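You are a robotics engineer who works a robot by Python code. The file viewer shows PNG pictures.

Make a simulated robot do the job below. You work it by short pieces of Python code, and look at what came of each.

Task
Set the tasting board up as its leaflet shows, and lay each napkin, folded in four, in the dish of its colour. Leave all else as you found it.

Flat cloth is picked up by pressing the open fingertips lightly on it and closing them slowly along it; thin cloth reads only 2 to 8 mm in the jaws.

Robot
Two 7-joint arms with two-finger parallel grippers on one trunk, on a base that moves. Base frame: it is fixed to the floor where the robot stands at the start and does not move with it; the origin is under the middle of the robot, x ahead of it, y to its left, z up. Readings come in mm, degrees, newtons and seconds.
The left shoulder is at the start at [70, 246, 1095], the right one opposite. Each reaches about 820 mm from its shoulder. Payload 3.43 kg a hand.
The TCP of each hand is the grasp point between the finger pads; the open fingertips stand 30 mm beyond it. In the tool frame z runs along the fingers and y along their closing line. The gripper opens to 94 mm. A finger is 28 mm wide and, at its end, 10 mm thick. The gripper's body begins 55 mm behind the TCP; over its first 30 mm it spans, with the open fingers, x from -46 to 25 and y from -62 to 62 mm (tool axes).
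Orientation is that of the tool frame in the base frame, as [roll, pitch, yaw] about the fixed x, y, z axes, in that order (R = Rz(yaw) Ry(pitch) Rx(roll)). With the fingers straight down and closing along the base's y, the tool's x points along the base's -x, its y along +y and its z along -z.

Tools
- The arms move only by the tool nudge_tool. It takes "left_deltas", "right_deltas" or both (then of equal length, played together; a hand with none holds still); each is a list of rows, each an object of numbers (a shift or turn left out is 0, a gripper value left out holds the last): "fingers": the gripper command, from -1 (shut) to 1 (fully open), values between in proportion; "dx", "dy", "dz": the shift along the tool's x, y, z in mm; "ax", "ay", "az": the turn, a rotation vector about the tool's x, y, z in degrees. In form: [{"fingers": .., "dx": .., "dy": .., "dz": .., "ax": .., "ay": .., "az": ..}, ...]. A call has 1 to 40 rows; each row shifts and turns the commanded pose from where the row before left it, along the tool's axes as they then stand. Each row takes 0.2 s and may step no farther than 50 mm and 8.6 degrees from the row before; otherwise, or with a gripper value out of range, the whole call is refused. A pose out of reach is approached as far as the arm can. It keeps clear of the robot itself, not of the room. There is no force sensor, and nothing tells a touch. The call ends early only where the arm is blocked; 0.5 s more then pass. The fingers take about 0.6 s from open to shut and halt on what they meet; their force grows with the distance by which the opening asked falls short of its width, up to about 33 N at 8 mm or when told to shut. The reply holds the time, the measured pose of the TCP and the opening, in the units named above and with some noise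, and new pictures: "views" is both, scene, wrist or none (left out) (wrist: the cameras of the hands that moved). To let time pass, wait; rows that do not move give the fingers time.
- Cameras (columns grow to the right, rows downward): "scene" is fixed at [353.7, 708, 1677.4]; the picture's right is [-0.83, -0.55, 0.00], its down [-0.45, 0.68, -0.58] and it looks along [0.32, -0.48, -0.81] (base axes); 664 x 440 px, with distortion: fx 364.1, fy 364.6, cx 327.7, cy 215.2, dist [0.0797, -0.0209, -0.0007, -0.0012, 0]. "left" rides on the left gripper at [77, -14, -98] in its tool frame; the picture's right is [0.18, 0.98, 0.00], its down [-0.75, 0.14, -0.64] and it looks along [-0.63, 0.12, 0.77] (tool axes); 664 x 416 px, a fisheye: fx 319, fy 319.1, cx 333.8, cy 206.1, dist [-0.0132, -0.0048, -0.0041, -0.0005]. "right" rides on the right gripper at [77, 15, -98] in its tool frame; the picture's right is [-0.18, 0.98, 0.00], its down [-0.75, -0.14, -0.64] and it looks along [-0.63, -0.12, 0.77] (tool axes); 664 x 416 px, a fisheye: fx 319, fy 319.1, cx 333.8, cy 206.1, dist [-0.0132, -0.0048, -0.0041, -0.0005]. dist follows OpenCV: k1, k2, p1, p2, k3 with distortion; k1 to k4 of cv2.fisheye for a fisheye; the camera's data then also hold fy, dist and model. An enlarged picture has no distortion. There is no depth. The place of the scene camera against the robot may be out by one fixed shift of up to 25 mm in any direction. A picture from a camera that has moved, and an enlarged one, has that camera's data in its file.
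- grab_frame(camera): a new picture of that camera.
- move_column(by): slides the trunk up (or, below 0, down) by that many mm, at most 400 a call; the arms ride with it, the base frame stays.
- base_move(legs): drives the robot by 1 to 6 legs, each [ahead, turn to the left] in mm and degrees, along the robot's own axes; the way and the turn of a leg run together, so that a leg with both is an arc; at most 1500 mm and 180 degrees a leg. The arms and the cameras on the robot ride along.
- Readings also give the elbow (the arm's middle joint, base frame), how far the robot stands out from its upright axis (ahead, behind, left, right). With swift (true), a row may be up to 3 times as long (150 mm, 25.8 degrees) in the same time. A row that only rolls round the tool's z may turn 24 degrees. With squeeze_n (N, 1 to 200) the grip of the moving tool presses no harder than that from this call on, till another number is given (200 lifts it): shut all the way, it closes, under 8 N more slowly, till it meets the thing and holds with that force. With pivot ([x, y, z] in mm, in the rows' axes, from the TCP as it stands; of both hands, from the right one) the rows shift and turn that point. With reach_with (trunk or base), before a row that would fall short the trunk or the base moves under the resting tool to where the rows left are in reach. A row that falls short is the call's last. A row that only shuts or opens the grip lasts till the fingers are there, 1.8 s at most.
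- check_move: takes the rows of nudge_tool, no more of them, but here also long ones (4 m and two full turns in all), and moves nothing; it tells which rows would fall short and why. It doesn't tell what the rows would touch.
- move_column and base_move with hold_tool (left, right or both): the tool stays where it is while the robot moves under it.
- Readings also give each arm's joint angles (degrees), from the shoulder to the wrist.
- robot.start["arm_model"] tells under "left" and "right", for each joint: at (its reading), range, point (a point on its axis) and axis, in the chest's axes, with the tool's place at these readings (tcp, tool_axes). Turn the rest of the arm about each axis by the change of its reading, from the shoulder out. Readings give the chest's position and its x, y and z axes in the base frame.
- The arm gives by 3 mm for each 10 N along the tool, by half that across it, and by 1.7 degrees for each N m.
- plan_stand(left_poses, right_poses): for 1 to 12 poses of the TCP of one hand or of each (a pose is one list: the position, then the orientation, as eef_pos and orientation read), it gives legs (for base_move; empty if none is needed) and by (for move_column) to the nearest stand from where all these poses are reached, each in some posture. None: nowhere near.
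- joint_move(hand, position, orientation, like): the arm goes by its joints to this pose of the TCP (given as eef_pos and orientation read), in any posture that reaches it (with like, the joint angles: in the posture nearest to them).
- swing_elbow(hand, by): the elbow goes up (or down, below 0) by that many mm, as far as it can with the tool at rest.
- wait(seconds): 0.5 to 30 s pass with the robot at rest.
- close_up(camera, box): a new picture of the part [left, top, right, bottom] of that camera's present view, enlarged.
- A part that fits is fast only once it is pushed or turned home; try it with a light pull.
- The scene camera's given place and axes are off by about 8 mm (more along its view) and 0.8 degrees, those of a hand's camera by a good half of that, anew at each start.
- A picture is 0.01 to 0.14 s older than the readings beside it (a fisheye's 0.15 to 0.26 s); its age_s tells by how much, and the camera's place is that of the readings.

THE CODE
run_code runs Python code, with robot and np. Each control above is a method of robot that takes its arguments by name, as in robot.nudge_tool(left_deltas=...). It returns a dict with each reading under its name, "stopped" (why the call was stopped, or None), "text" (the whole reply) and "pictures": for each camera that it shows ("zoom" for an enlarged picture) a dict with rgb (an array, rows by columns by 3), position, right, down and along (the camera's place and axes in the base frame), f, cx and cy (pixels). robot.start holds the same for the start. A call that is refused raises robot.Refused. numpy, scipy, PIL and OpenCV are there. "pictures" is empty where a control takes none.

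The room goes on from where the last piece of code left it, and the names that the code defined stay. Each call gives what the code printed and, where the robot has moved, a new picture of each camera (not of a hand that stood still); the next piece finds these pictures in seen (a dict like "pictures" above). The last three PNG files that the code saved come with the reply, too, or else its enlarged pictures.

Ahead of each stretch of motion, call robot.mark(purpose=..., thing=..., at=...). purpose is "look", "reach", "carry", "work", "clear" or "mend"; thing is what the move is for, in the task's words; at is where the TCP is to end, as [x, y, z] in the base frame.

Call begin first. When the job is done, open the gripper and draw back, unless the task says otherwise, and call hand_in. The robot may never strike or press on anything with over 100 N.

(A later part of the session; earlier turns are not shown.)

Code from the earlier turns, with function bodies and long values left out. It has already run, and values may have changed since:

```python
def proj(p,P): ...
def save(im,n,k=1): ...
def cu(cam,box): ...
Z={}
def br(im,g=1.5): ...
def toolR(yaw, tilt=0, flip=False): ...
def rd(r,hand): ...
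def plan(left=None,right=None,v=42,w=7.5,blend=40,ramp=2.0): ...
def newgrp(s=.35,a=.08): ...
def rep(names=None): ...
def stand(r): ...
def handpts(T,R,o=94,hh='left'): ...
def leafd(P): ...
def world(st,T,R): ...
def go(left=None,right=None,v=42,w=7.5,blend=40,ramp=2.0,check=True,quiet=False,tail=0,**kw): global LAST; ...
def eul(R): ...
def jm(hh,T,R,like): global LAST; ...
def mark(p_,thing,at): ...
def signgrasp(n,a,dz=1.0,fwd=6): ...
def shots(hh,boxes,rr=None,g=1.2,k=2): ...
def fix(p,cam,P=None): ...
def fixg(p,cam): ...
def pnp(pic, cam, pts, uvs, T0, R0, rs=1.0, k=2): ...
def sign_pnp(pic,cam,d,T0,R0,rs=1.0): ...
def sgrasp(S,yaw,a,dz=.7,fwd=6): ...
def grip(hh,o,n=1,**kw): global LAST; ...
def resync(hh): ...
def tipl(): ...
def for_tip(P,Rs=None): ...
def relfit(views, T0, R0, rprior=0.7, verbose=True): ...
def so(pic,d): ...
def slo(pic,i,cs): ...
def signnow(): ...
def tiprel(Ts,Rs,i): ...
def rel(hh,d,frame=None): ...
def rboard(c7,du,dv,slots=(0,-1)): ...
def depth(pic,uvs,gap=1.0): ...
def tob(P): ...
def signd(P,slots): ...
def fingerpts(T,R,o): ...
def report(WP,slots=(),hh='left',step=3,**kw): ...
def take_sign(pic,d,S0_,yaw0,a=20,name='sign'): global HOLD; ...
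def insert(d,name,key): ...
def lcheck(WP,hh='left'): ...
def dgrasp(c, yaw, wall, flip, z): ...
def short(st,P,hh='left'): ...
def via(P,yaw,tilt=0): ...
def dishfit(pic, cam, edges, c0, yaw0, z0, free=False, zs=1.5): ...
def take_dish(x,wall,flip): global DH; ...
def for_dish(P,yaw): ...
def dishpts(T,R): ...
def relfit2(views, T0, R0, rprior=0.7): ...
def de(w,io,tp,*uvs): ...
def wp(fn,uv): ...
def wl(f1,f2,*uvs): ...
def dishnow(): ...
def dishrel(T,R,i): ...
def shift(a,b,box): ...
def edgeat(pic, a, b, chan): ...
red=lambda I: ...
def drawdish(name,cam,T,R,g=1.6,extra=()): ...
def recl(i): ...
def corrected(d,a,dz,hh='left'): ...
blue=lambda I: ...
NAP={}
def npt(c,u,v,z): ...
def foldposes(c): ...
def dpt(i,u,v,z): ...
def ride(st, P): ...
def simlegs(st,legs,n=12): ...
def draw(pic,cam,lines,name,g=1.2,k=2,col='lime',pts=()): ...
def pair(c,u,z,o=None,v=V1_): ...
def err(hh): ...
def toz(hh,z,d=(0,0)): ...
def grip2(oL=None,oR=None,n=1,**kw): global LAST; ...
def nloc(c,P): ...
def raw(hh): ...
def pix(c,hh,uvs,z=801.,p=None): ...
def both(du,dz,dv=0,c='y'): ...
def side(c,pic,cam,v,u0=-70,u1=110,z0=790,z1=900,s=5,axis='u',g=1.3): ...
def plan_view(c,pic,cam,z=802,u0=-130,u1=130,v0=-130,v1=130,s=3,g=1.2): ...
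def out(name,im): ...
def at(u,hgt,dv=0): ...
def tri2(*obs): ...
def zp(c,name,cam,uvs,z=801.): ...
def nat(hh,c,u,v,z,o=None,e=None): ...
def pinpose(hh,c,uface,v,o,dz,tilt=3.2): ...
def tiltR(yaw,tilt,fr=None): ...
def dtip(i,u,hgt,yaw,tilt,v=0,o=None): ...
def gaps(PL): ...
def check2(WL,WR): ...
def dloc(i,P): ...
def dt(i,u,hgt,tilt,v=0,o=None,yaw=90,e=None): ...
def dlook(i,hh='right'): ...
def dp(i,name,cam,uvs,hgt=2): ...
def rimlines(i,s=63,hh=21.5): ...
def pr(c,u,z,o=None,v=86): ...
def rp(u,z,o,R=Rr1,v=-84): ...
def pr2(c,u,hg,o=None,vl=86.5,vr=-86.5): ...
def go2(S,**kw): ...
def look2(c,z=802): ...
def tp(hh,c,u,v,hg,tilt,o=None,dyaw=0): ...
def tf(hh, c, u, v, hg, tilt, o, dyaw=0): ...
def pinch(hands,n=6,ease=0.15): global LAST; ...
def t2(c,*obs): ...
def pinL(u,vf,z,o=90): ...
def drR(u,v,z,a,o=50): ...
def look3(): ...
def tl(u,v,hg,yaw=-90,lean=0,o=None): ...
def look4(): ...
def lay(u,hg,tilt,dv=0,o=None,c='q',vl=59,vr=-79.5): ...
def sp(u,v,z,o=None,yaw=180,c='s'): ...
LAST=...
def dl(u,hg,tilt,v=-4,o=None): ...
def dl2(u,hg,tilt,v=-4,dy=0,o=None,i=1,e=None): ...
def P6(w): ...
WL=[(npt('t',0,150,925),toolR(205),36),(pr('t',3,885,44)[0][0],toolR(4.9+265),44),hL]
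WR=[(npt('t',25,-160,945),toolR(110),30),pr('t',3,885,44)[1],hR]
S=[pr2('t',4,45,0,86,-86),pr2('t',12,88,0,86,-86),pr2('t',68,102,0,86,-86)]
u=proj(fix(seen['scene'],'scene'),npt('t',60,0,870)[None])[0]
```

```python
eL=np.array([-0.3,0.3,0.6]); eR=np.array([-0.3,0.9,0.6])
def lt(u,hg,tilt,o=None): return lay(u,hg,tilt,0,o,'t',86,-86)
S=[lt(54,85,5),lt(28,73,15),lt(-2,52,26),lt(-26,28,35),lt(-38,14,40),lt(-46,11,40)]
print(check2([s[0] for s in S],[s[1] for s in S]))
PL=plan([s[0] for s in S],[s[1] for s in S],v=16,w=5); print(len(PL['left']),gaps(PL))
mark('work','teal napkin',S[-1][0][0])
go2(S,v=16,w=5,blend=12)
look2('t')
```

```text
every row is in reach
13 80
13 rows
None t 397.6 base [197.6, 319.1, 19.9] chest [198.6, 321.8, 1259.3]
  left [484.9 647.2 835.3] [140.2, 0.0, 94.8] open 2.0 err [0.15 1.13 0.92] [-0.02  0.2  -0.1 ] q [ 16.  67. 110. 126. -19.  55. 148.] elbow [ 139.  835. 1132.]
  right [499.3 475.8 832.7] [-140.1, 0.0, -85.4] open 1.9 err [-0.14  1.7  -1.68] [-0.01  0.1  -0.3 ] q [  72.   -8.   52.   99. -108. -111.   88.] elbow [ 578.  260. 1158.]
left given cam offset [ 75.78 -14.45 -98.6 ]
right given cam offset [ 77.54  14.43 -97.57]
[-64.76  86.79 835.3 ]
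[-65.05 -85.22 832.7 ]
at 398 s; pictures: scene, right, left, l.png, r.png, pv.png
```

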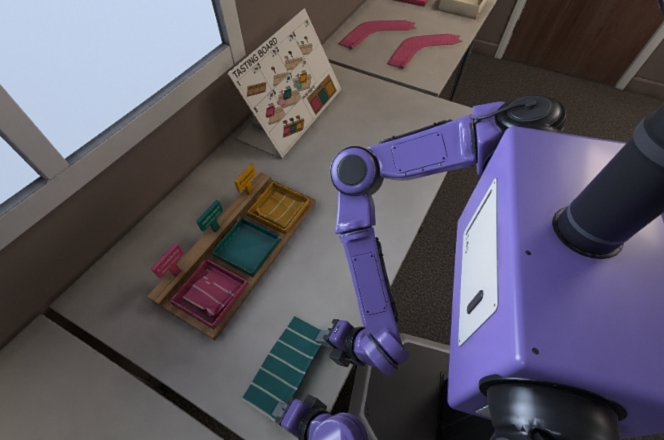

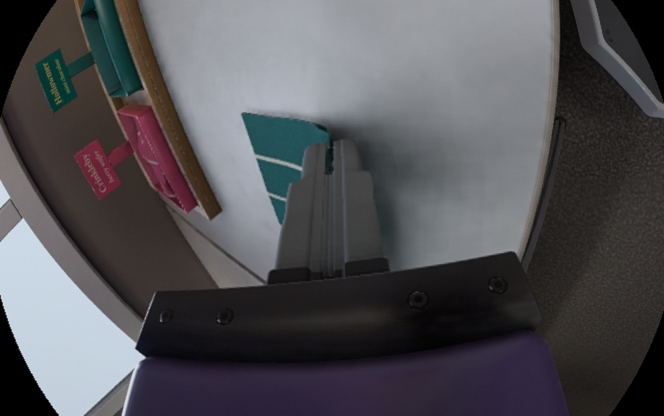

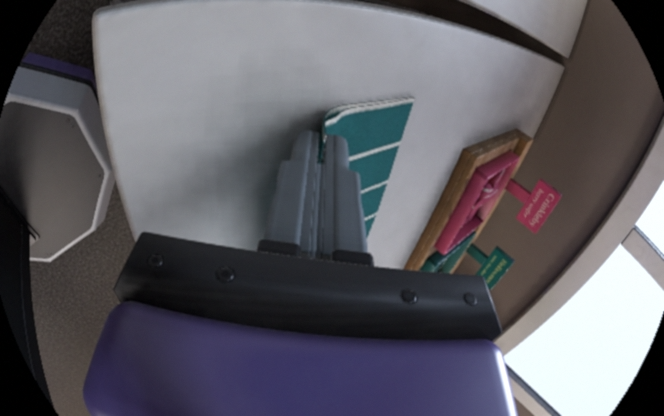

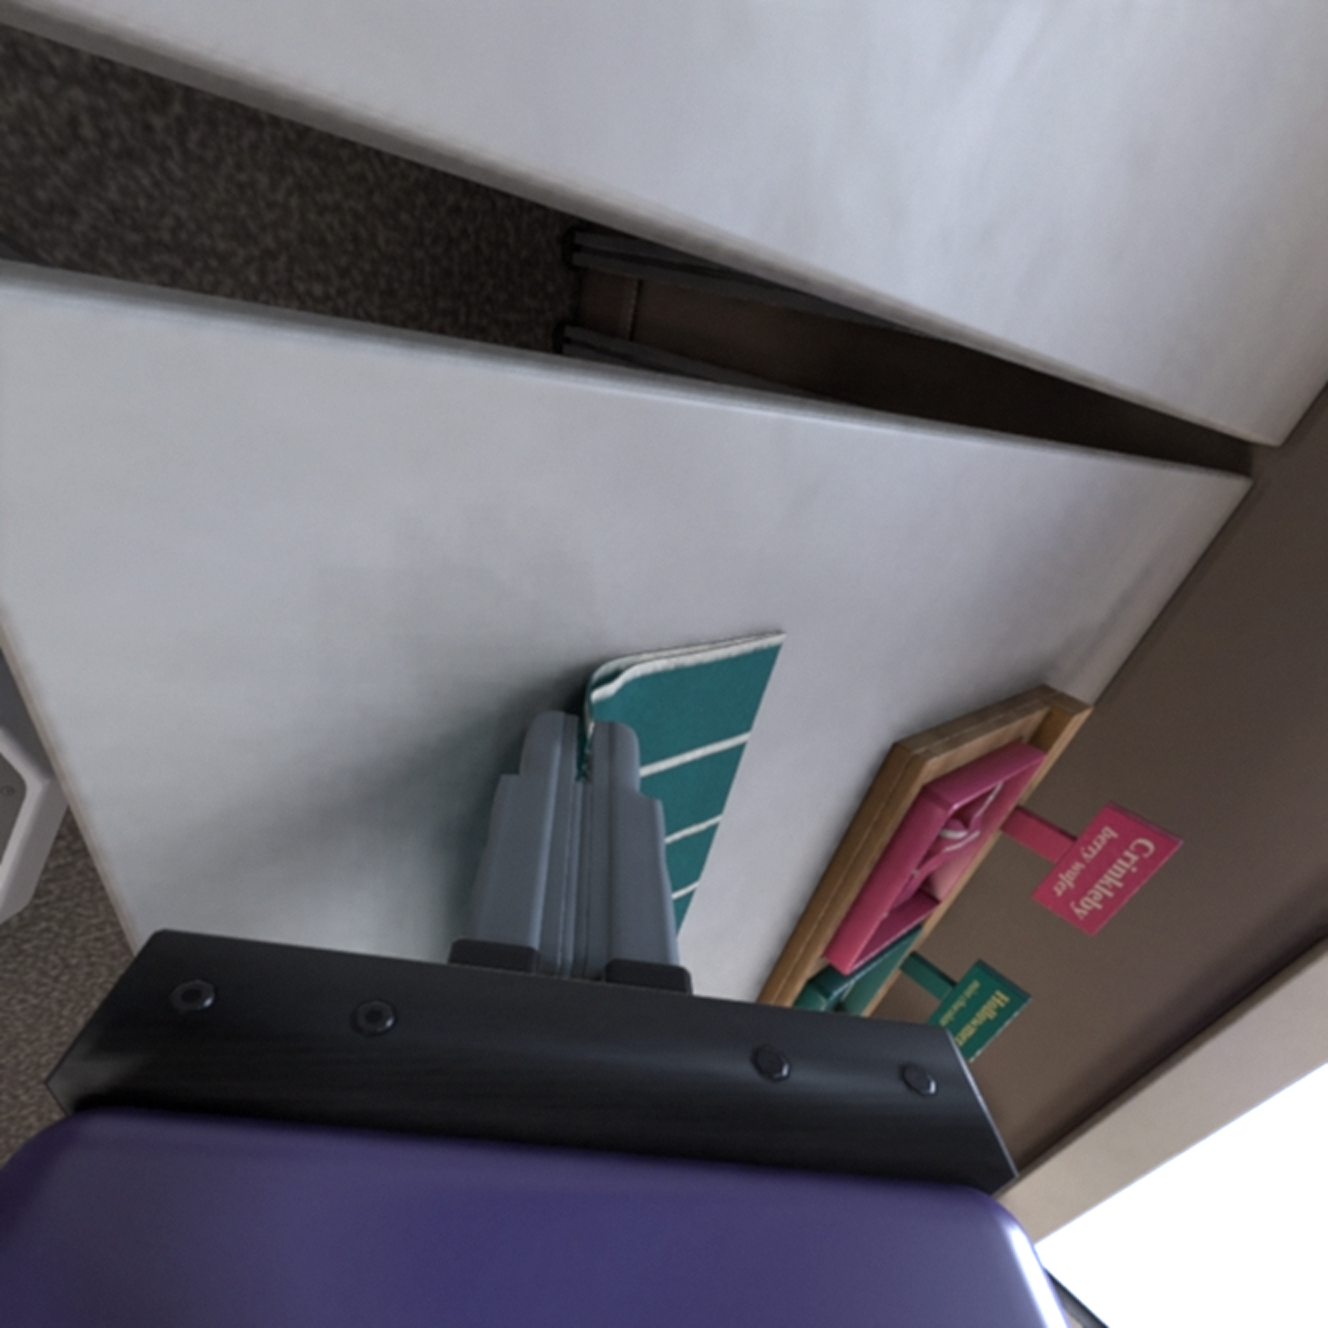

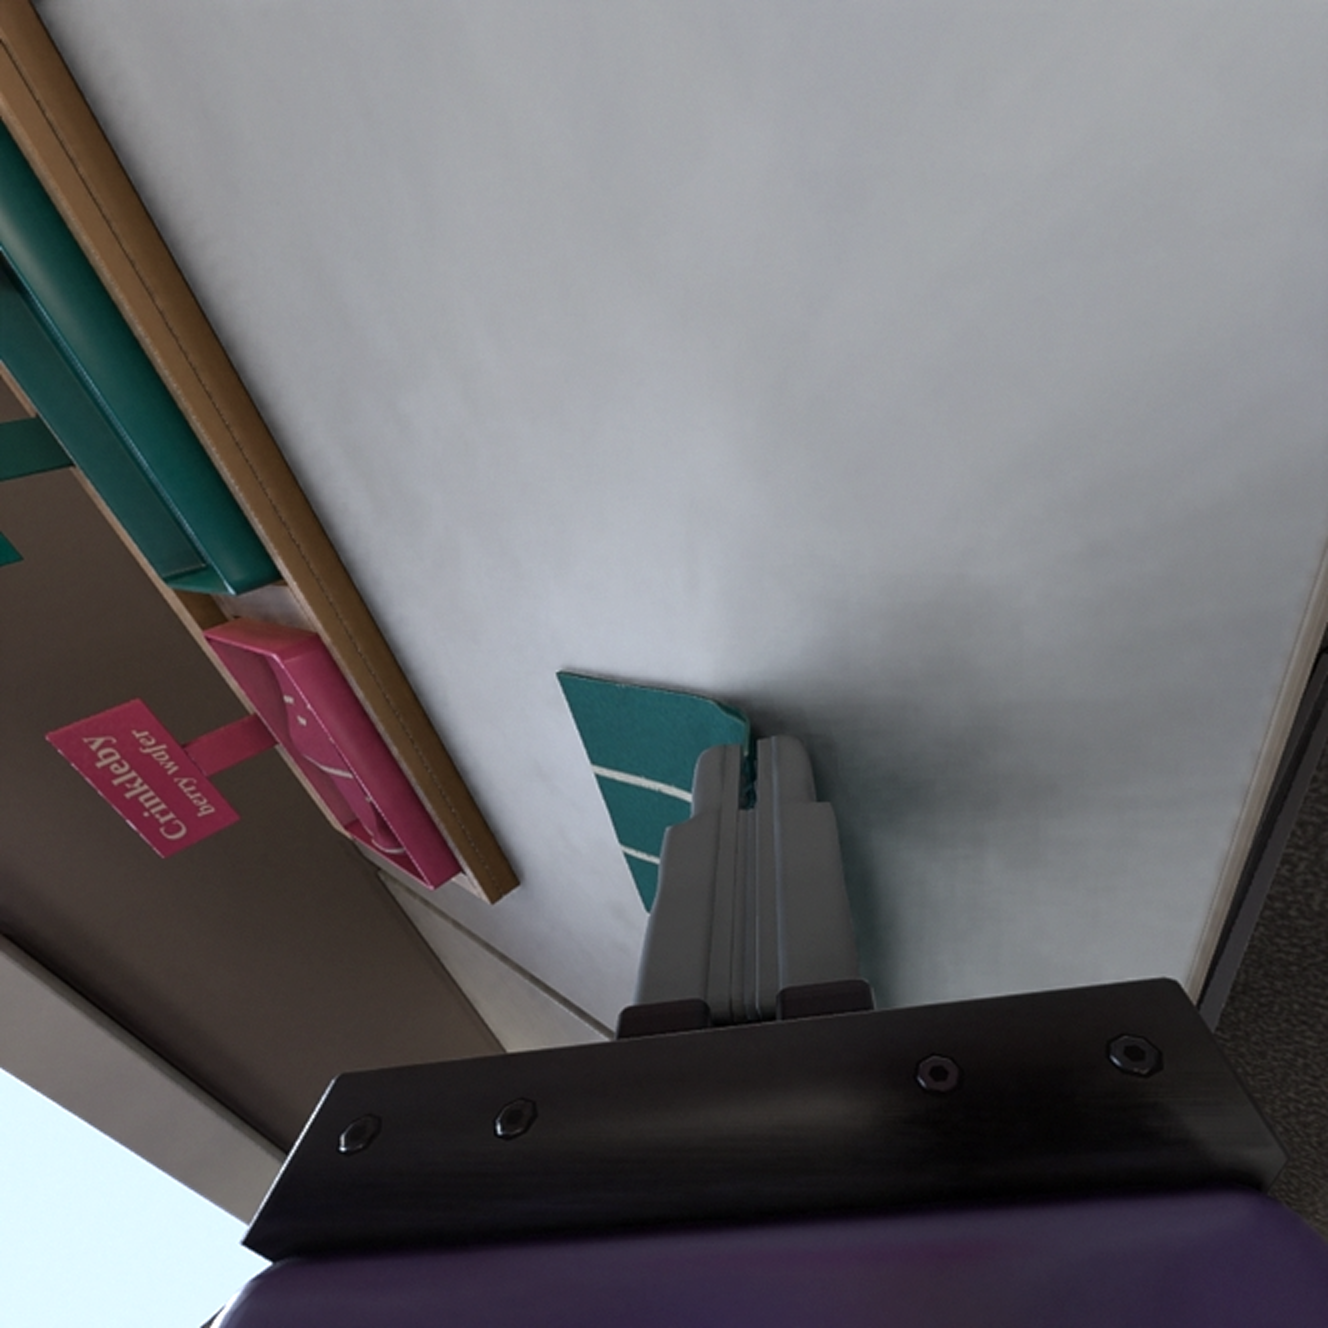

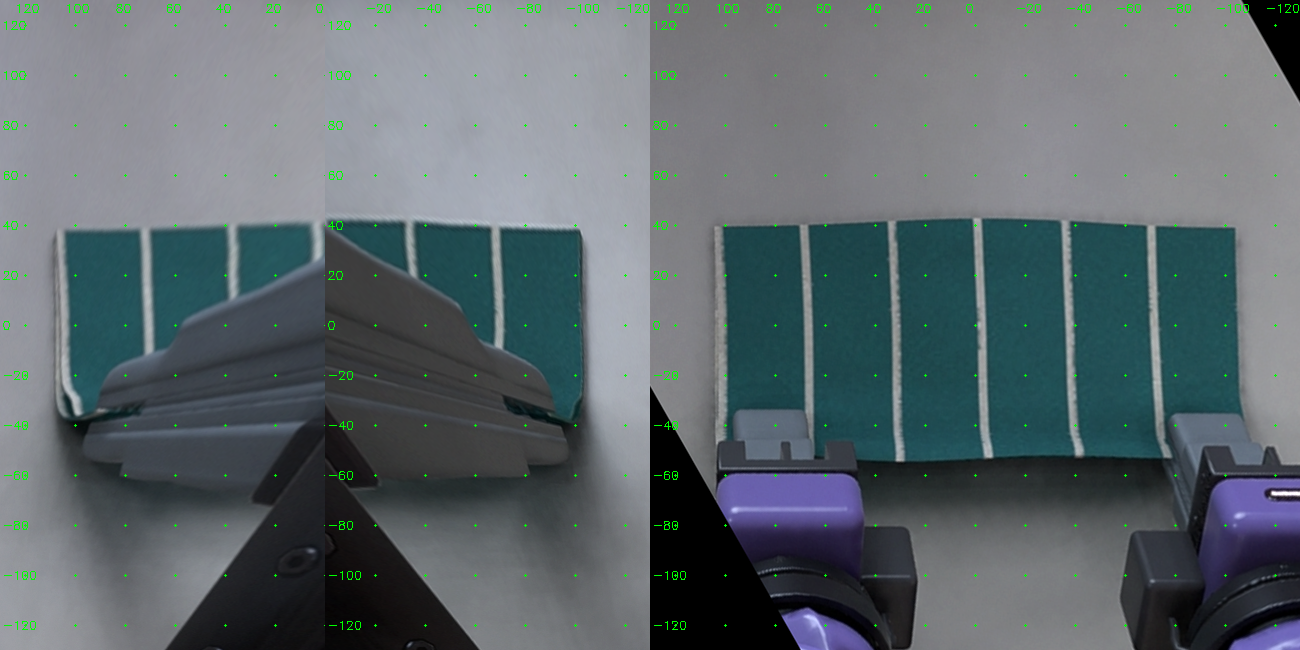

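```python
NAP['s']=(npt('t',-11,0,0)[:2],4.9)
def sr(u,v,z,o=None,yaw=180,c='s'): return (npt(c,u,v,z)-eR,toolR(NAP[c][1]+yaw),o)
S0=[lt(-41,16,40,15)]
S=[lt(-56,21,40,15),lt(-70,36,38,16)]
WL=[s[0] for s in S]+[tp('left','t',-60,150,110,20,30),tp('left','t',-30,215,160,8,44)]
WR=[s[1] for s in S]+[(npt('t',-70,-70,900),tiltR(112,22,4.9),24),(npt('t',-35,-30,900),tiltR(155,7,4.9),38),sr(0,0,885,46),sr(0,0,860,46)]
print(check2([S0[0][0]]+WL,[S0[0][1]]+WR))
mark('clear','teal napkin',S[-1][0][0])
go2(S0,v=4,w=5,blend=0,quiet=True)
go2(S,v=14,w=5,blend=8,quiet=True,ramp=1.0)
WL=WL[2:]; WR=WR[2:]
PL=plan(WL,WR,v=30,w=7.5,blend=25); g=gaps(PL); print(len(PL['left']),g)
assert g>45
mark('reach','teal napkin',sr(0,0,829)[0])
go(WL,WR,v=30,w=7.5,blend=25)
shots('right',{'r':[110,0,540,300]},g=1.5)
out('pv',plan_view('s',Z['r'],'right',802,u0=-70,u1=70,v0=-120,v1=120,s=5,g=1.5))
print(nloc('s',rd(LAST,'right')[0]))
```

```text
every row is in reach
16 77
16 rows
None t 404.3 base [197.6, 319.1, 19.9] chest [198.9, 322.6, 1257.4]
  left [504.9 776.1 990.1] [171.9, -0.1, 95.2] open 43.7 err [ 0.17 -1.16 -0.01] [ 0.11 -0.09  0.3 ] q [ 47.  78. 122. 120.  46.  93.  88.] elbow [ 160.  863. 1212.]
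  right [546.1 564.8 856.3] [179.9, 0.3, 4.9] open 46.3 err [-0.08  0.38 -3.1 ] [-0.13  0.29  0.  ] q [ 68.  -3.  79.  73. -83. -89. -58.] elbow [ 580.  249. 1146.]
right given cam offset [ 77.28  15.27 -98.48]
[  0.18  -0.54 856.3 ]
at 404 s; pictures: scene, right, left, r.png, pv.png
```

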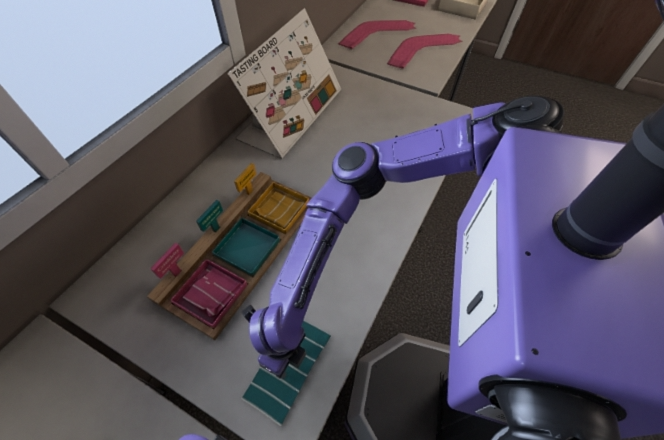

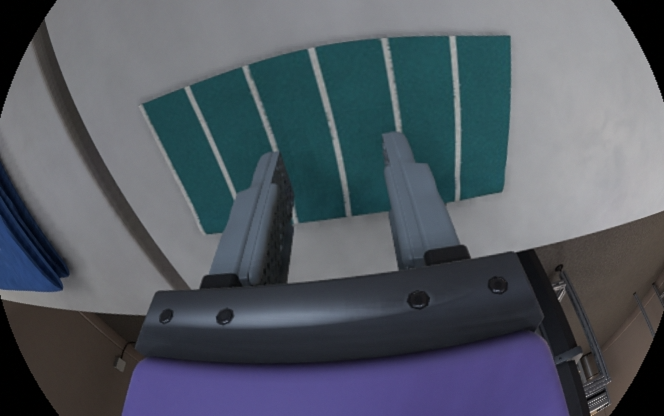

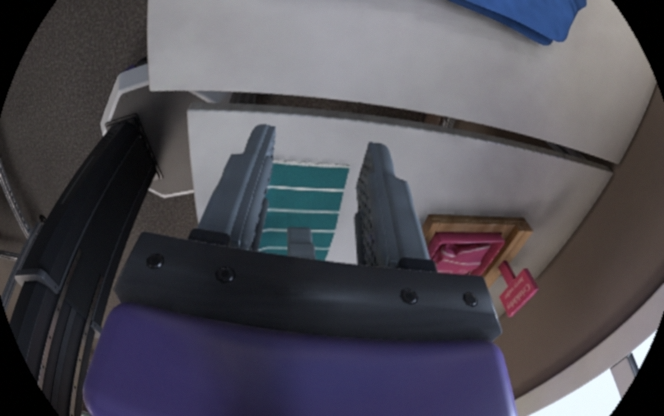

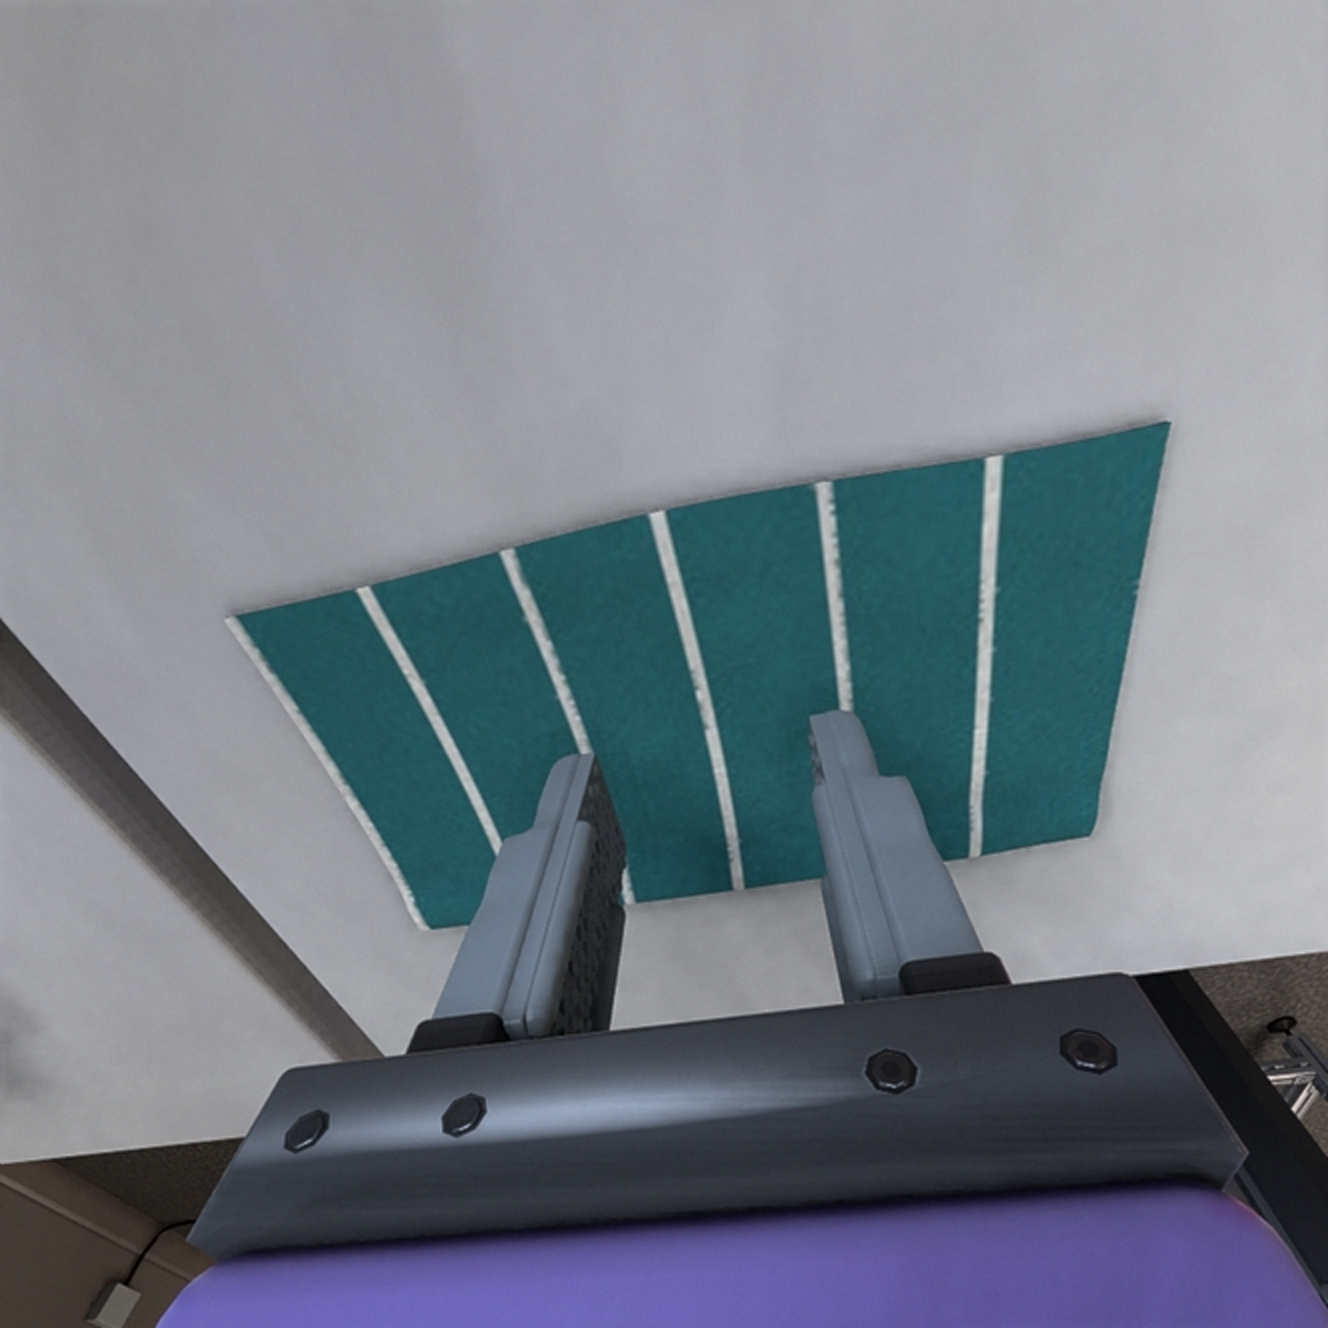

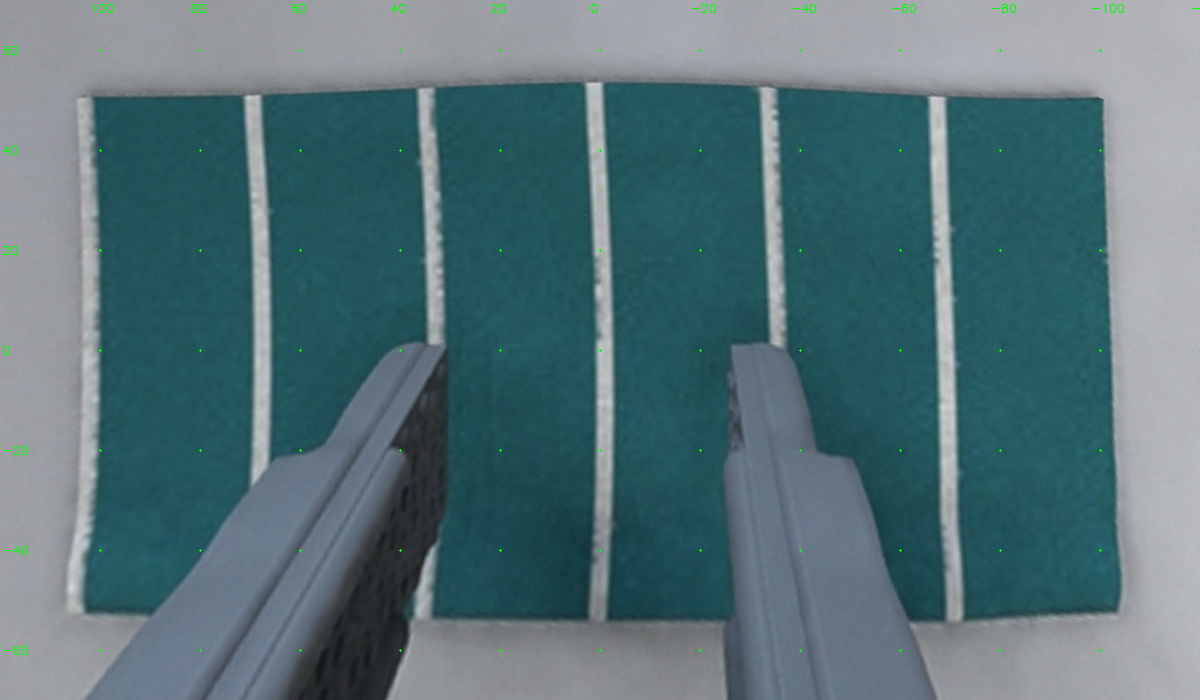

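```python
eR=np.array([0.,0.4,-2.0])
go(right=[sr(0,4.5,837,44)],v=9,blend=0)
e=err('right'); print(e); eR=np.array([e[0],e[1],float(np.clip(e[2],-3,0.5))])
go(right=[sr(0,4.5,828.0,44)],v=5,blend=0)
mark('work','teal napkin',sr(0,4.5,830)[0])
pinch(['right'],n=6,ease=0.4)
shots('right',{'r':[110,0,540,300],'r2':[260,40,400,200]},g=1.6)
out('pv',plan_view('s',Z['r'],'right',802,u0=-70,u1=70,v0=-120,v1=120,s=5,g=1.5))
print(nloc('s',rd(LAST,'right')[0]))
```

```text
4 rows
None t 405.4 base [197.6, 319.1, 19.9] chest [199.0, 322.7, 1257.4]
  left [504.8 776.1 989.9] [171.9, -0.1, 95.2] open 43.7 err [ 0.07 -1.16 -0.21] [ 0.11 -0.09  0.3 ] q [ 47.  78. 122. 120.  46.  93.  88.] elbow [ 160.  863. 1212.]
  right [545.6 569.9 838.1] [179.8, 0.2, 4.9] open 44.3 err [ 0.11  0.5  -0.9 ] [-0.22  0.18  0.  ] q [ 66.  -5.  78.  69. -84. -87. -60.] elbow [ 572.  256. 1137.]
[ 0.11  0.5  -0.9 ]
4 rows
None t 406.4 base [197.6, 319.1, 19.9] chest [197.5, 320.6, 1258.4]
  left [503.9 775.1 989.8] [171.9, -0.2, 95.2] open 43.7 err [-0.83 -2.16 -0.31] [ 0.21 -0.08  0.3 ] q [ 47.  78. 122. 120.  46.  93.  88.] elbow [ 160.  863. 1212.]
  right [544.9 570.5 831.6] [-179.9, 0.0, 4.7] open 44.3 err [-0.49  1.19  2.7 ] [ 0.1   0.01 -0.2 ] q [ 65.  -6.  77.  68. -85. -86. -61.] elbow [ 571.  253. 1134.]
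None t 408.7 base [197.6, 319.1, 19.9] chest [199.2, 322.0, 1256.7]
  left [505.  776.4 989.5] [171.9, -0.1, 95.2] open 43.7 err [ 0.27 -0.86 -0.61] [ 0.11 -0.09  0.3 ] q [ 47.  78. 122. 120.  46.  94.  88.] elbow [ 154.  863. 1210.]
  right [546.3 569.1 832.4] [-180.0, 0.3, 4.8] open 2.9 err [ 0.91 -0.21  1.1 ] [-0.03  0.3  -0.1 ] q [ 65.  -5.  78.  68. -85. -87. -60.] elbow [ 572.  253. 1131.]
right given cam offset [ 76.    13.85 -97.6 ]
[  0.74   3.73 832.4 ]
at 409 s; pictures: scene, right, r.png, r2.png, pv.png
```

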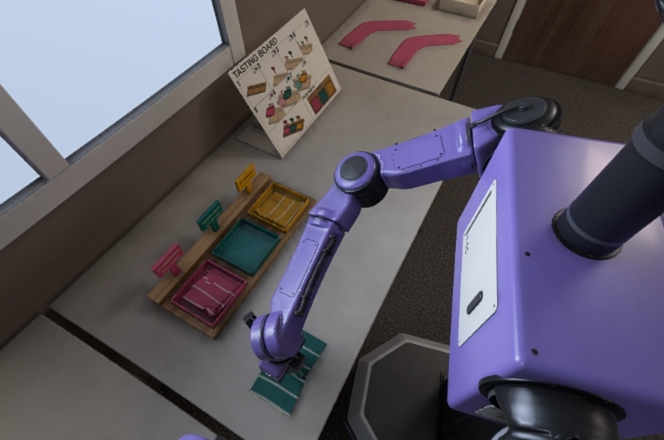

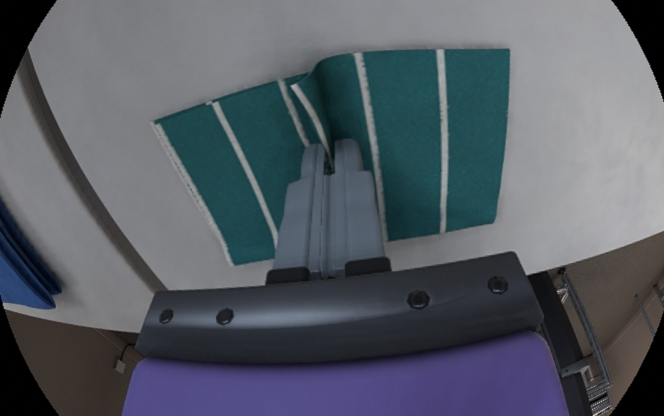

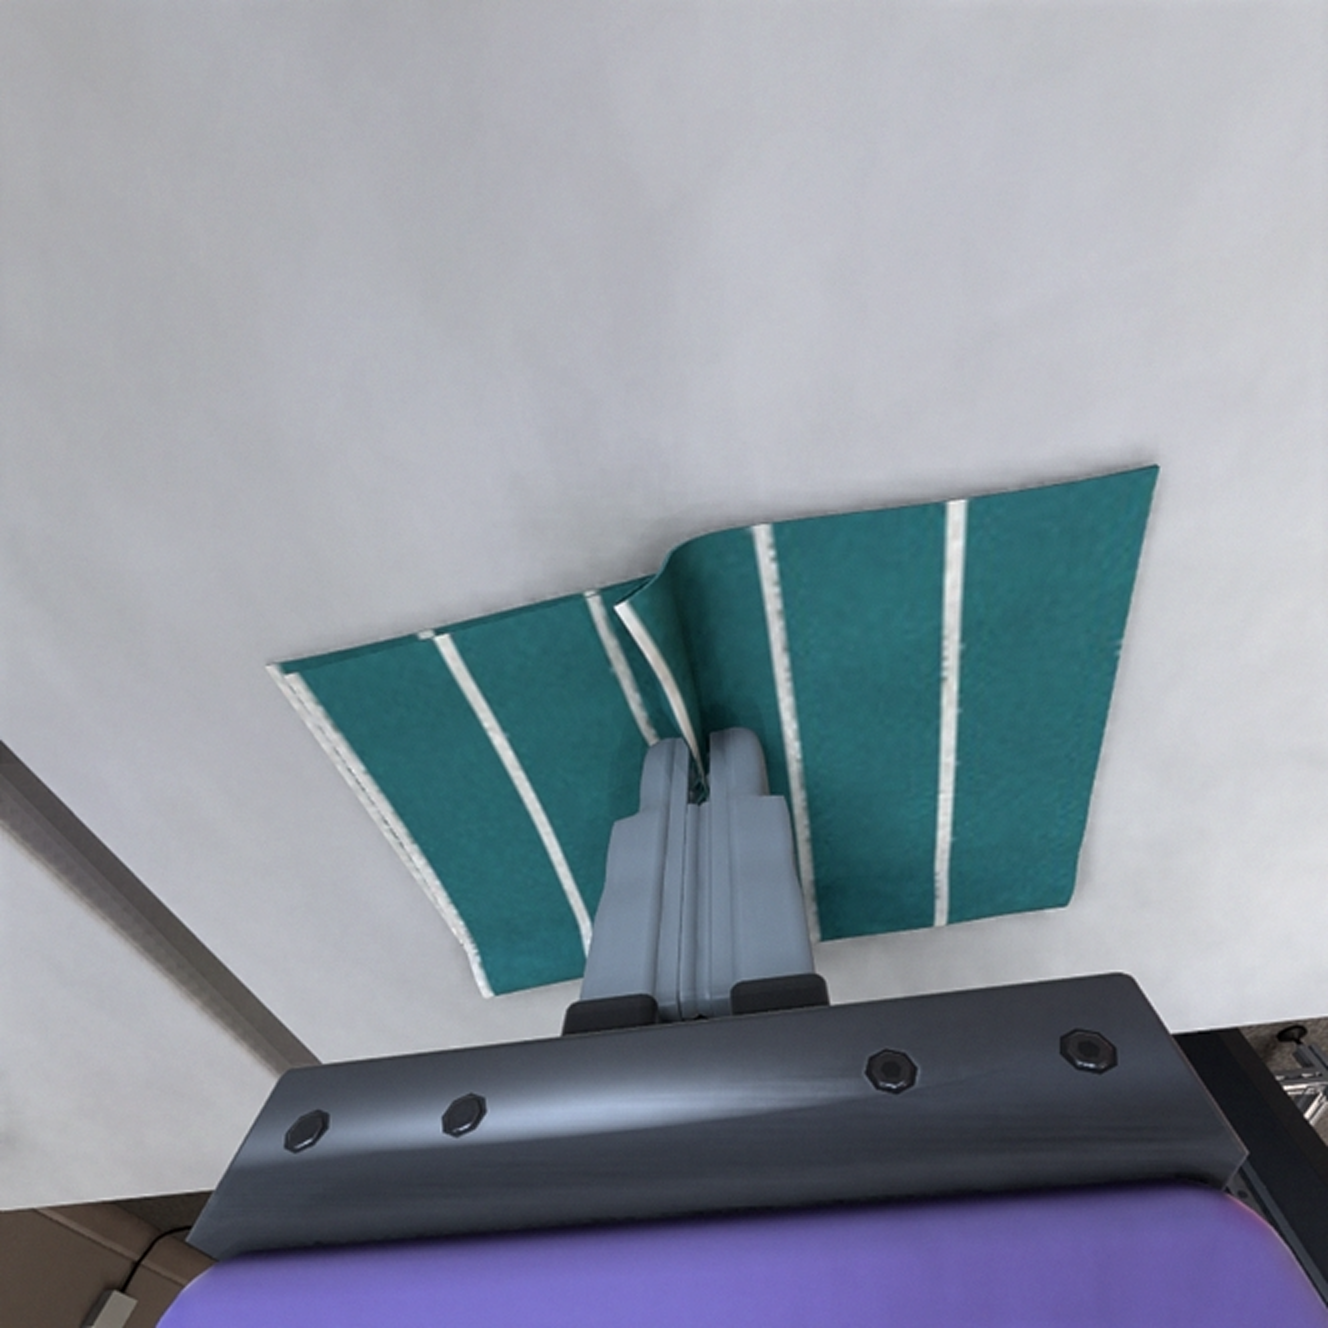

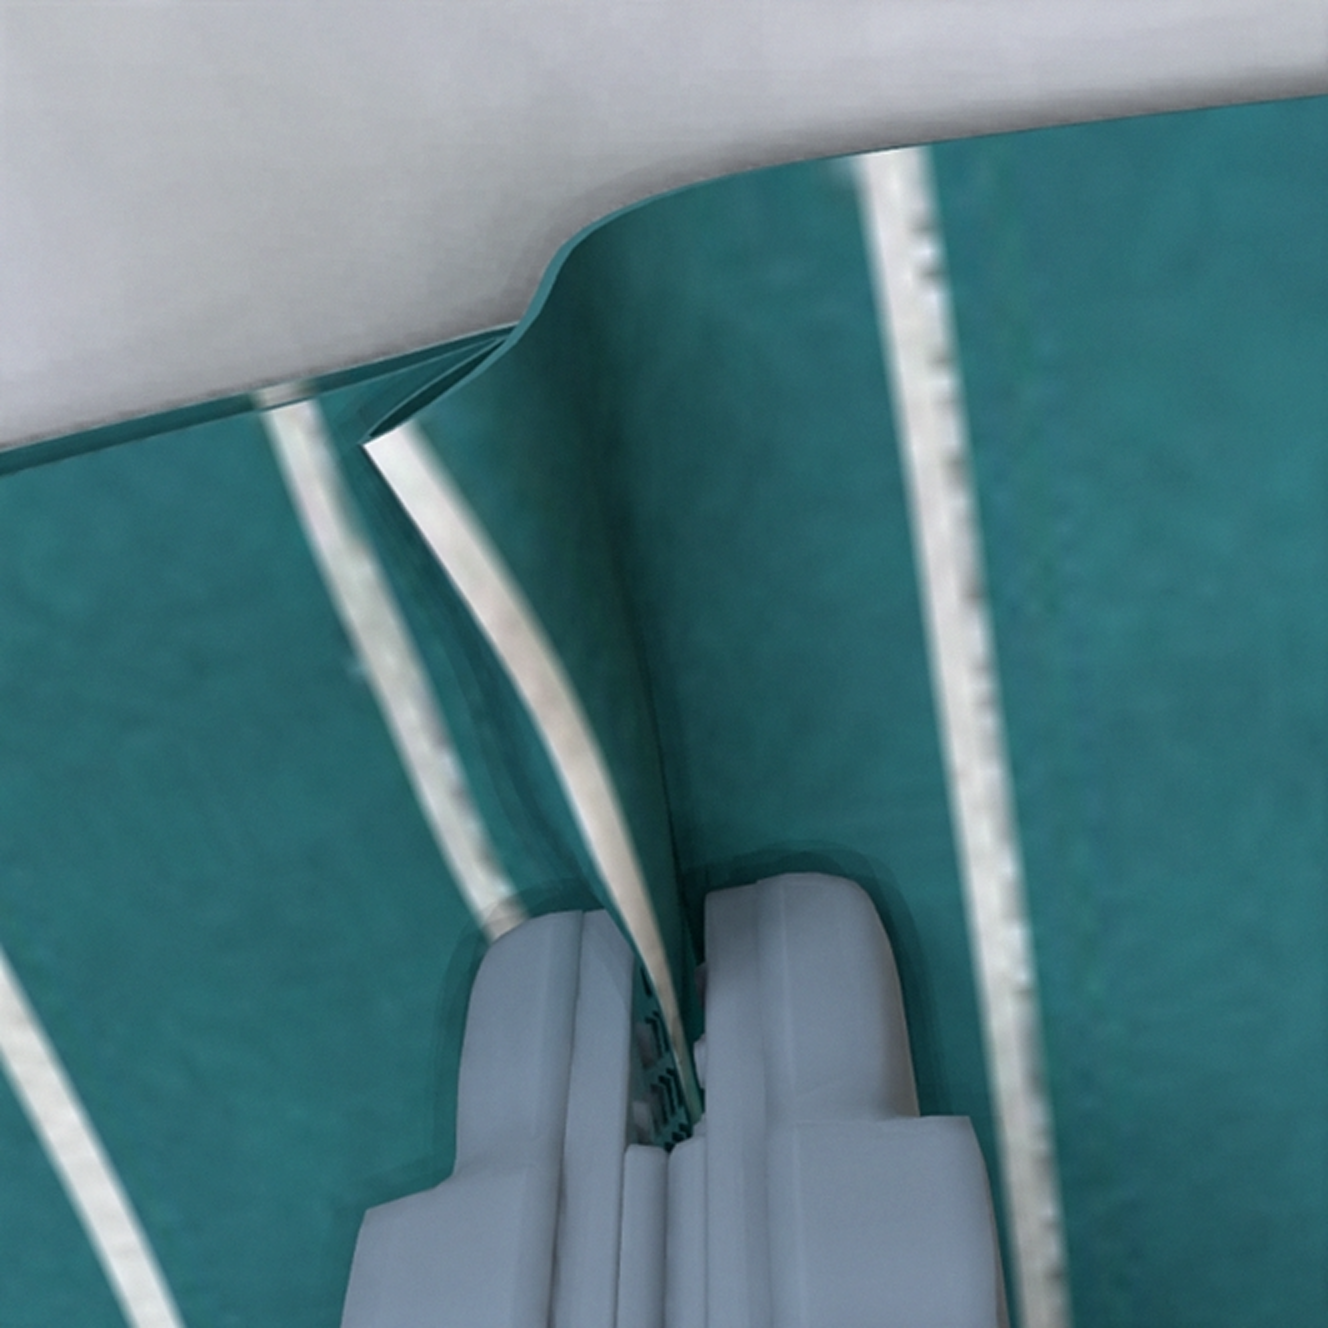

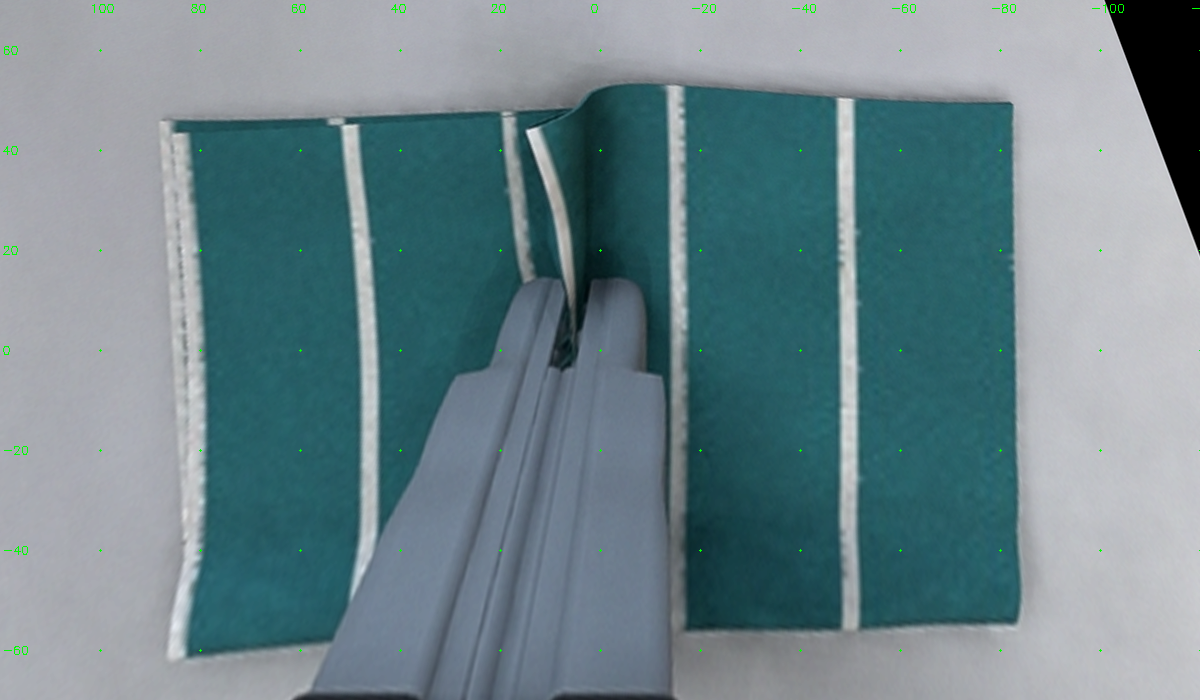

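```python
eR=np.array([0.5,0.,0.])
mark('carry','teal napkin',dt(0,40,135,27,-2)[0])
go(right=[sr(0.5,4,885,0)],v=13,blend=0)
shots('right',{'r':[200,20,460,260]},g=1.6)
def dr2(u,hg,tilt,v=-2,dy=0,o=None): return dl2(u,hg,tilt,v,dy,o,i=0,e=eR)
W=[sr(0.5,4,935,0),(npt('s',40,-25,975),tiltR(160,5,5),0),(dpt(0,-70,35,990),tiltR(108,19,5),0),dr2(45,132,29,o=0)]
W2=[dr2(68,104,33),dr2(63,88,33),dr2(36,81,30),dr2(-6,58,23),dr2(-35,10,16),dr2(-62,85,14)]
print(lcheck(W+W2,'right'))
report(W,(1,0,-1),'right',v=28,w=6.5,blend=40,step=2)
for T,R,o in W2:
    H=np.vstack([handpts(T,R,0,'right'),fingerpts(T,R,3)]); print(np.round(T),round(signd(H,(1,0,-1)),1))
```

```text
6 rows
None t 410.3 base [197.6, 319.1, 19.9] chest [198.0, 321.9, 1256.3]
  left [505.2 776.5 989.4] [171.9, -0.1, 95.2] open 43.7 err [ 0.47 -0.76 -0.71] [ 0.11 -0.09  0.3 ] q [ 48.  78. 122. 120.  46.  94.  88.] elbow [ 156.  866. 1210.]
  right [545.9 568.7 883. ] [179.9, 0.3, 4.8] open 2.9 err [ 0.37 -0.65 -2.  ] [-0.13  0.29 -0.1 ] q [ 71.  -3.  80.  76. -79. -92. -55.] elbow [ 587.  249. 1156.]
right given cam offset [ 77.09  13.01 -97.98]
every row is in reach
19 every row is in reach
   [546. 569. 894.] leaf 613 low 864 signs 275.3
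   [555. 564. 941.] leaf 616 low 911 signs 289.5
   [581. 547. 966.] leaf 591 low 935 signs 291.2
   [614. 524. 977.] leaf 556 low 945 signs 273.0
   [651. 495. 981.] leaf 518 low 948 signs 237.9
   [687. 467. 984.] leaf 485 low 951 signs 205.9
   [724. 439. 988.] leaf 450 low 954 signs 171.5
   [770. 415. 986.] leaf 412 low 952 signs 129.9
   [820. 400. 977.] leaf 372 low 945 signs 82.1
   [851. 392. 972.] leaf 350 low 940 signs 54.8
[872. 394. 943.] 20.7
[867. 393. 927.] 24.4
[841. 391. 921.] 51.0
[803. 388. 900.] 92.3
[777. 386. 853.] 97.7
[751. 383. 928.] 144.3
at 410 s; pictures: scene, right, r.png
```

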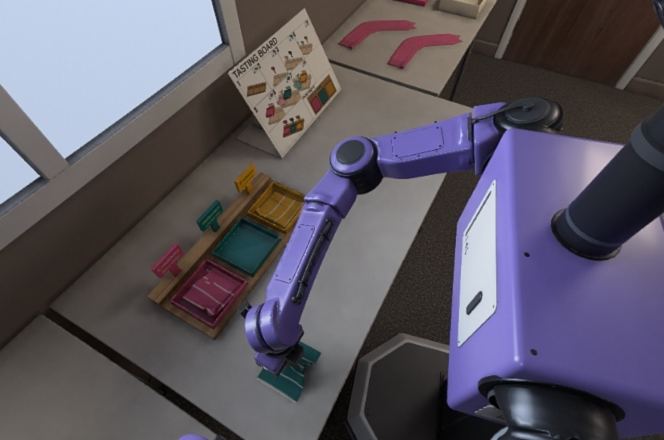

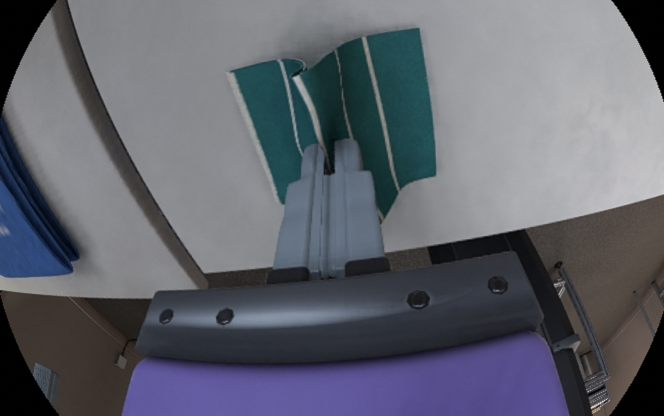

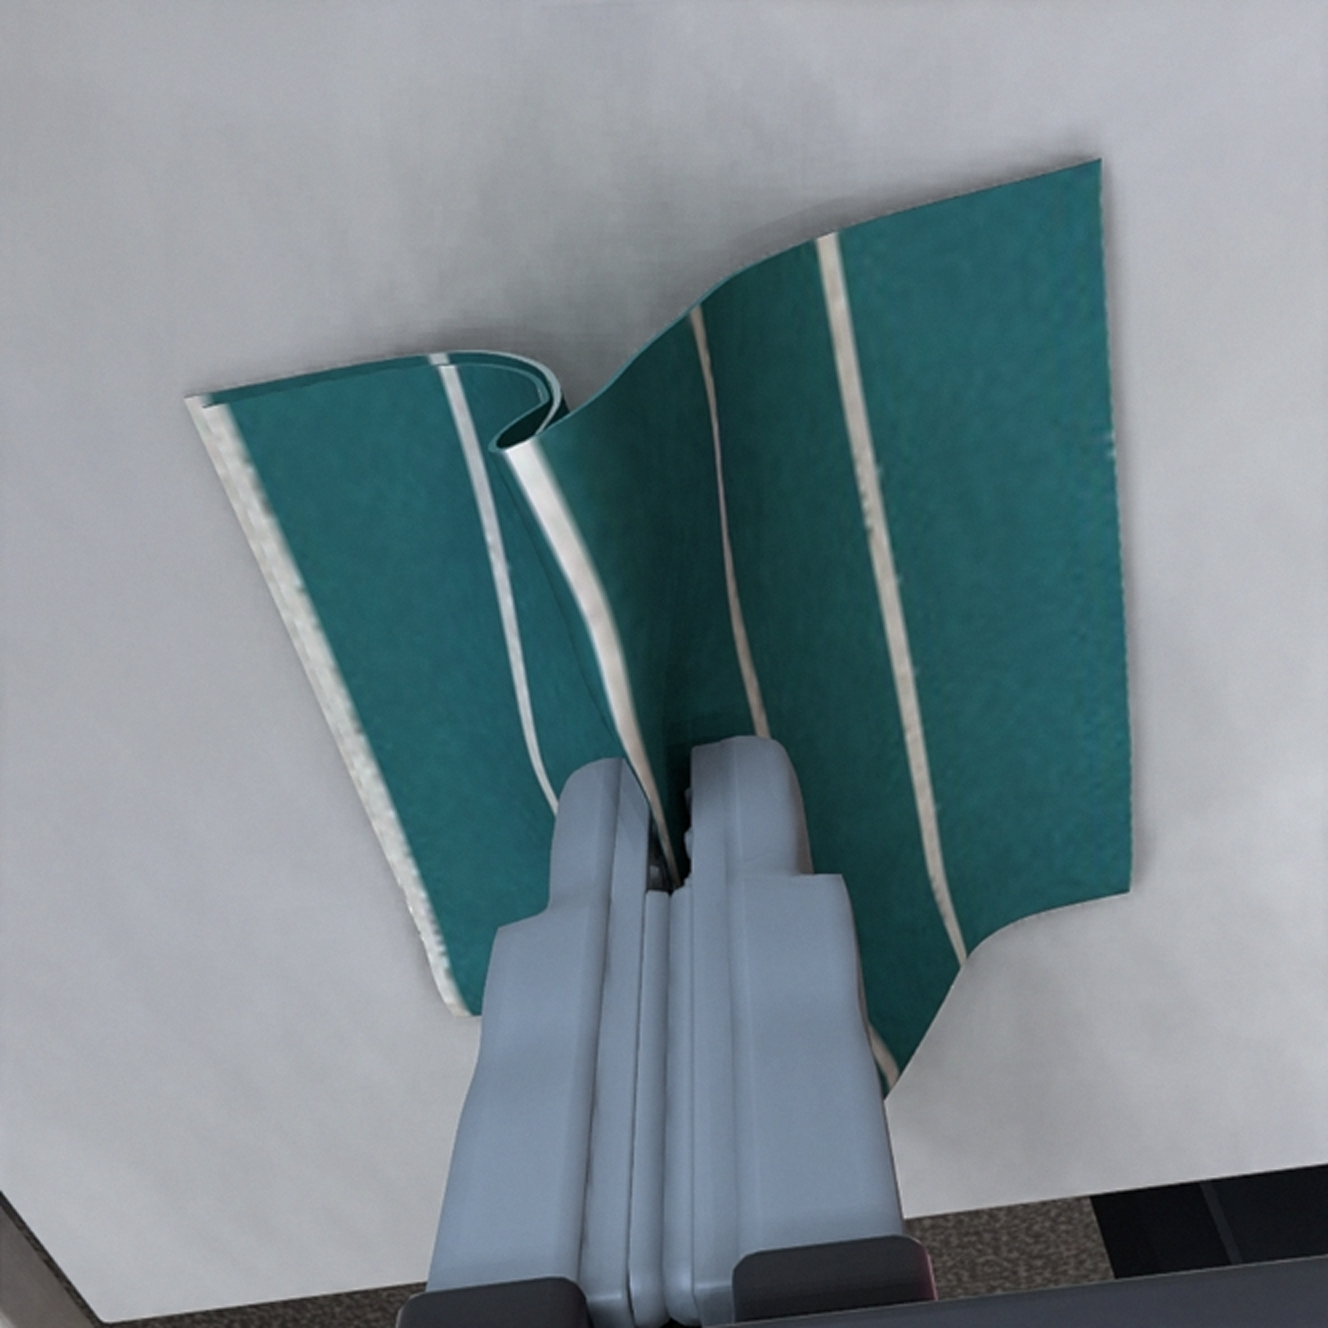

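```python
mark('carry','teal napkin',W[-1][0])
go(right=W,v=28,w=6.5,blend=40)
shots('right',{'r':[220,20,480,280]},g=1.7)
u=proj(fix(seen['scene'],'scene'),dpt(0,30,0,880)[None])[0]
Z['sc']=cu('scene',[int(u[0]-50),int(u[1]-50),int(u[0]+50),int(u[1]+50)]); save(br(Z['sc']['rgb'],1.7),'sc.png',2)
T,R=rd(LAST,'right'); print(dloc(0,T+R[:,2]*30))
```

```text
19 rows
None t 414.5 base [197.6, 319.1, 19.9] chest [198.1, 320.8, 1260.2]
  left [505.3 776.4 989.3] [171.9, -0.1, 95.2] open 43.7 err [ 0.57 -0.86 -0.81] [ 0.11 -0.09  0.3 ] q [ 46.  77. 123. 120.  45.  94.  88.] elbow [ 156.  863. 1211.]
  right [852.  391.8 969.7] [-151.0, -0.2, -85.1] open 2.9 err [ 1.2  -0.23 -2.54] [-0.2  -0.02 -0.1 ] q [  83.   31.   79.   83. -101.  -78.   10.] elbow [ 631.   84. 1224.]
right given cam offset [ 78.14  13.86 -96.21]
[ 45.7  -2.4 129.5]
at 415 s; pictures: scene, right, r.png, sc.png
```

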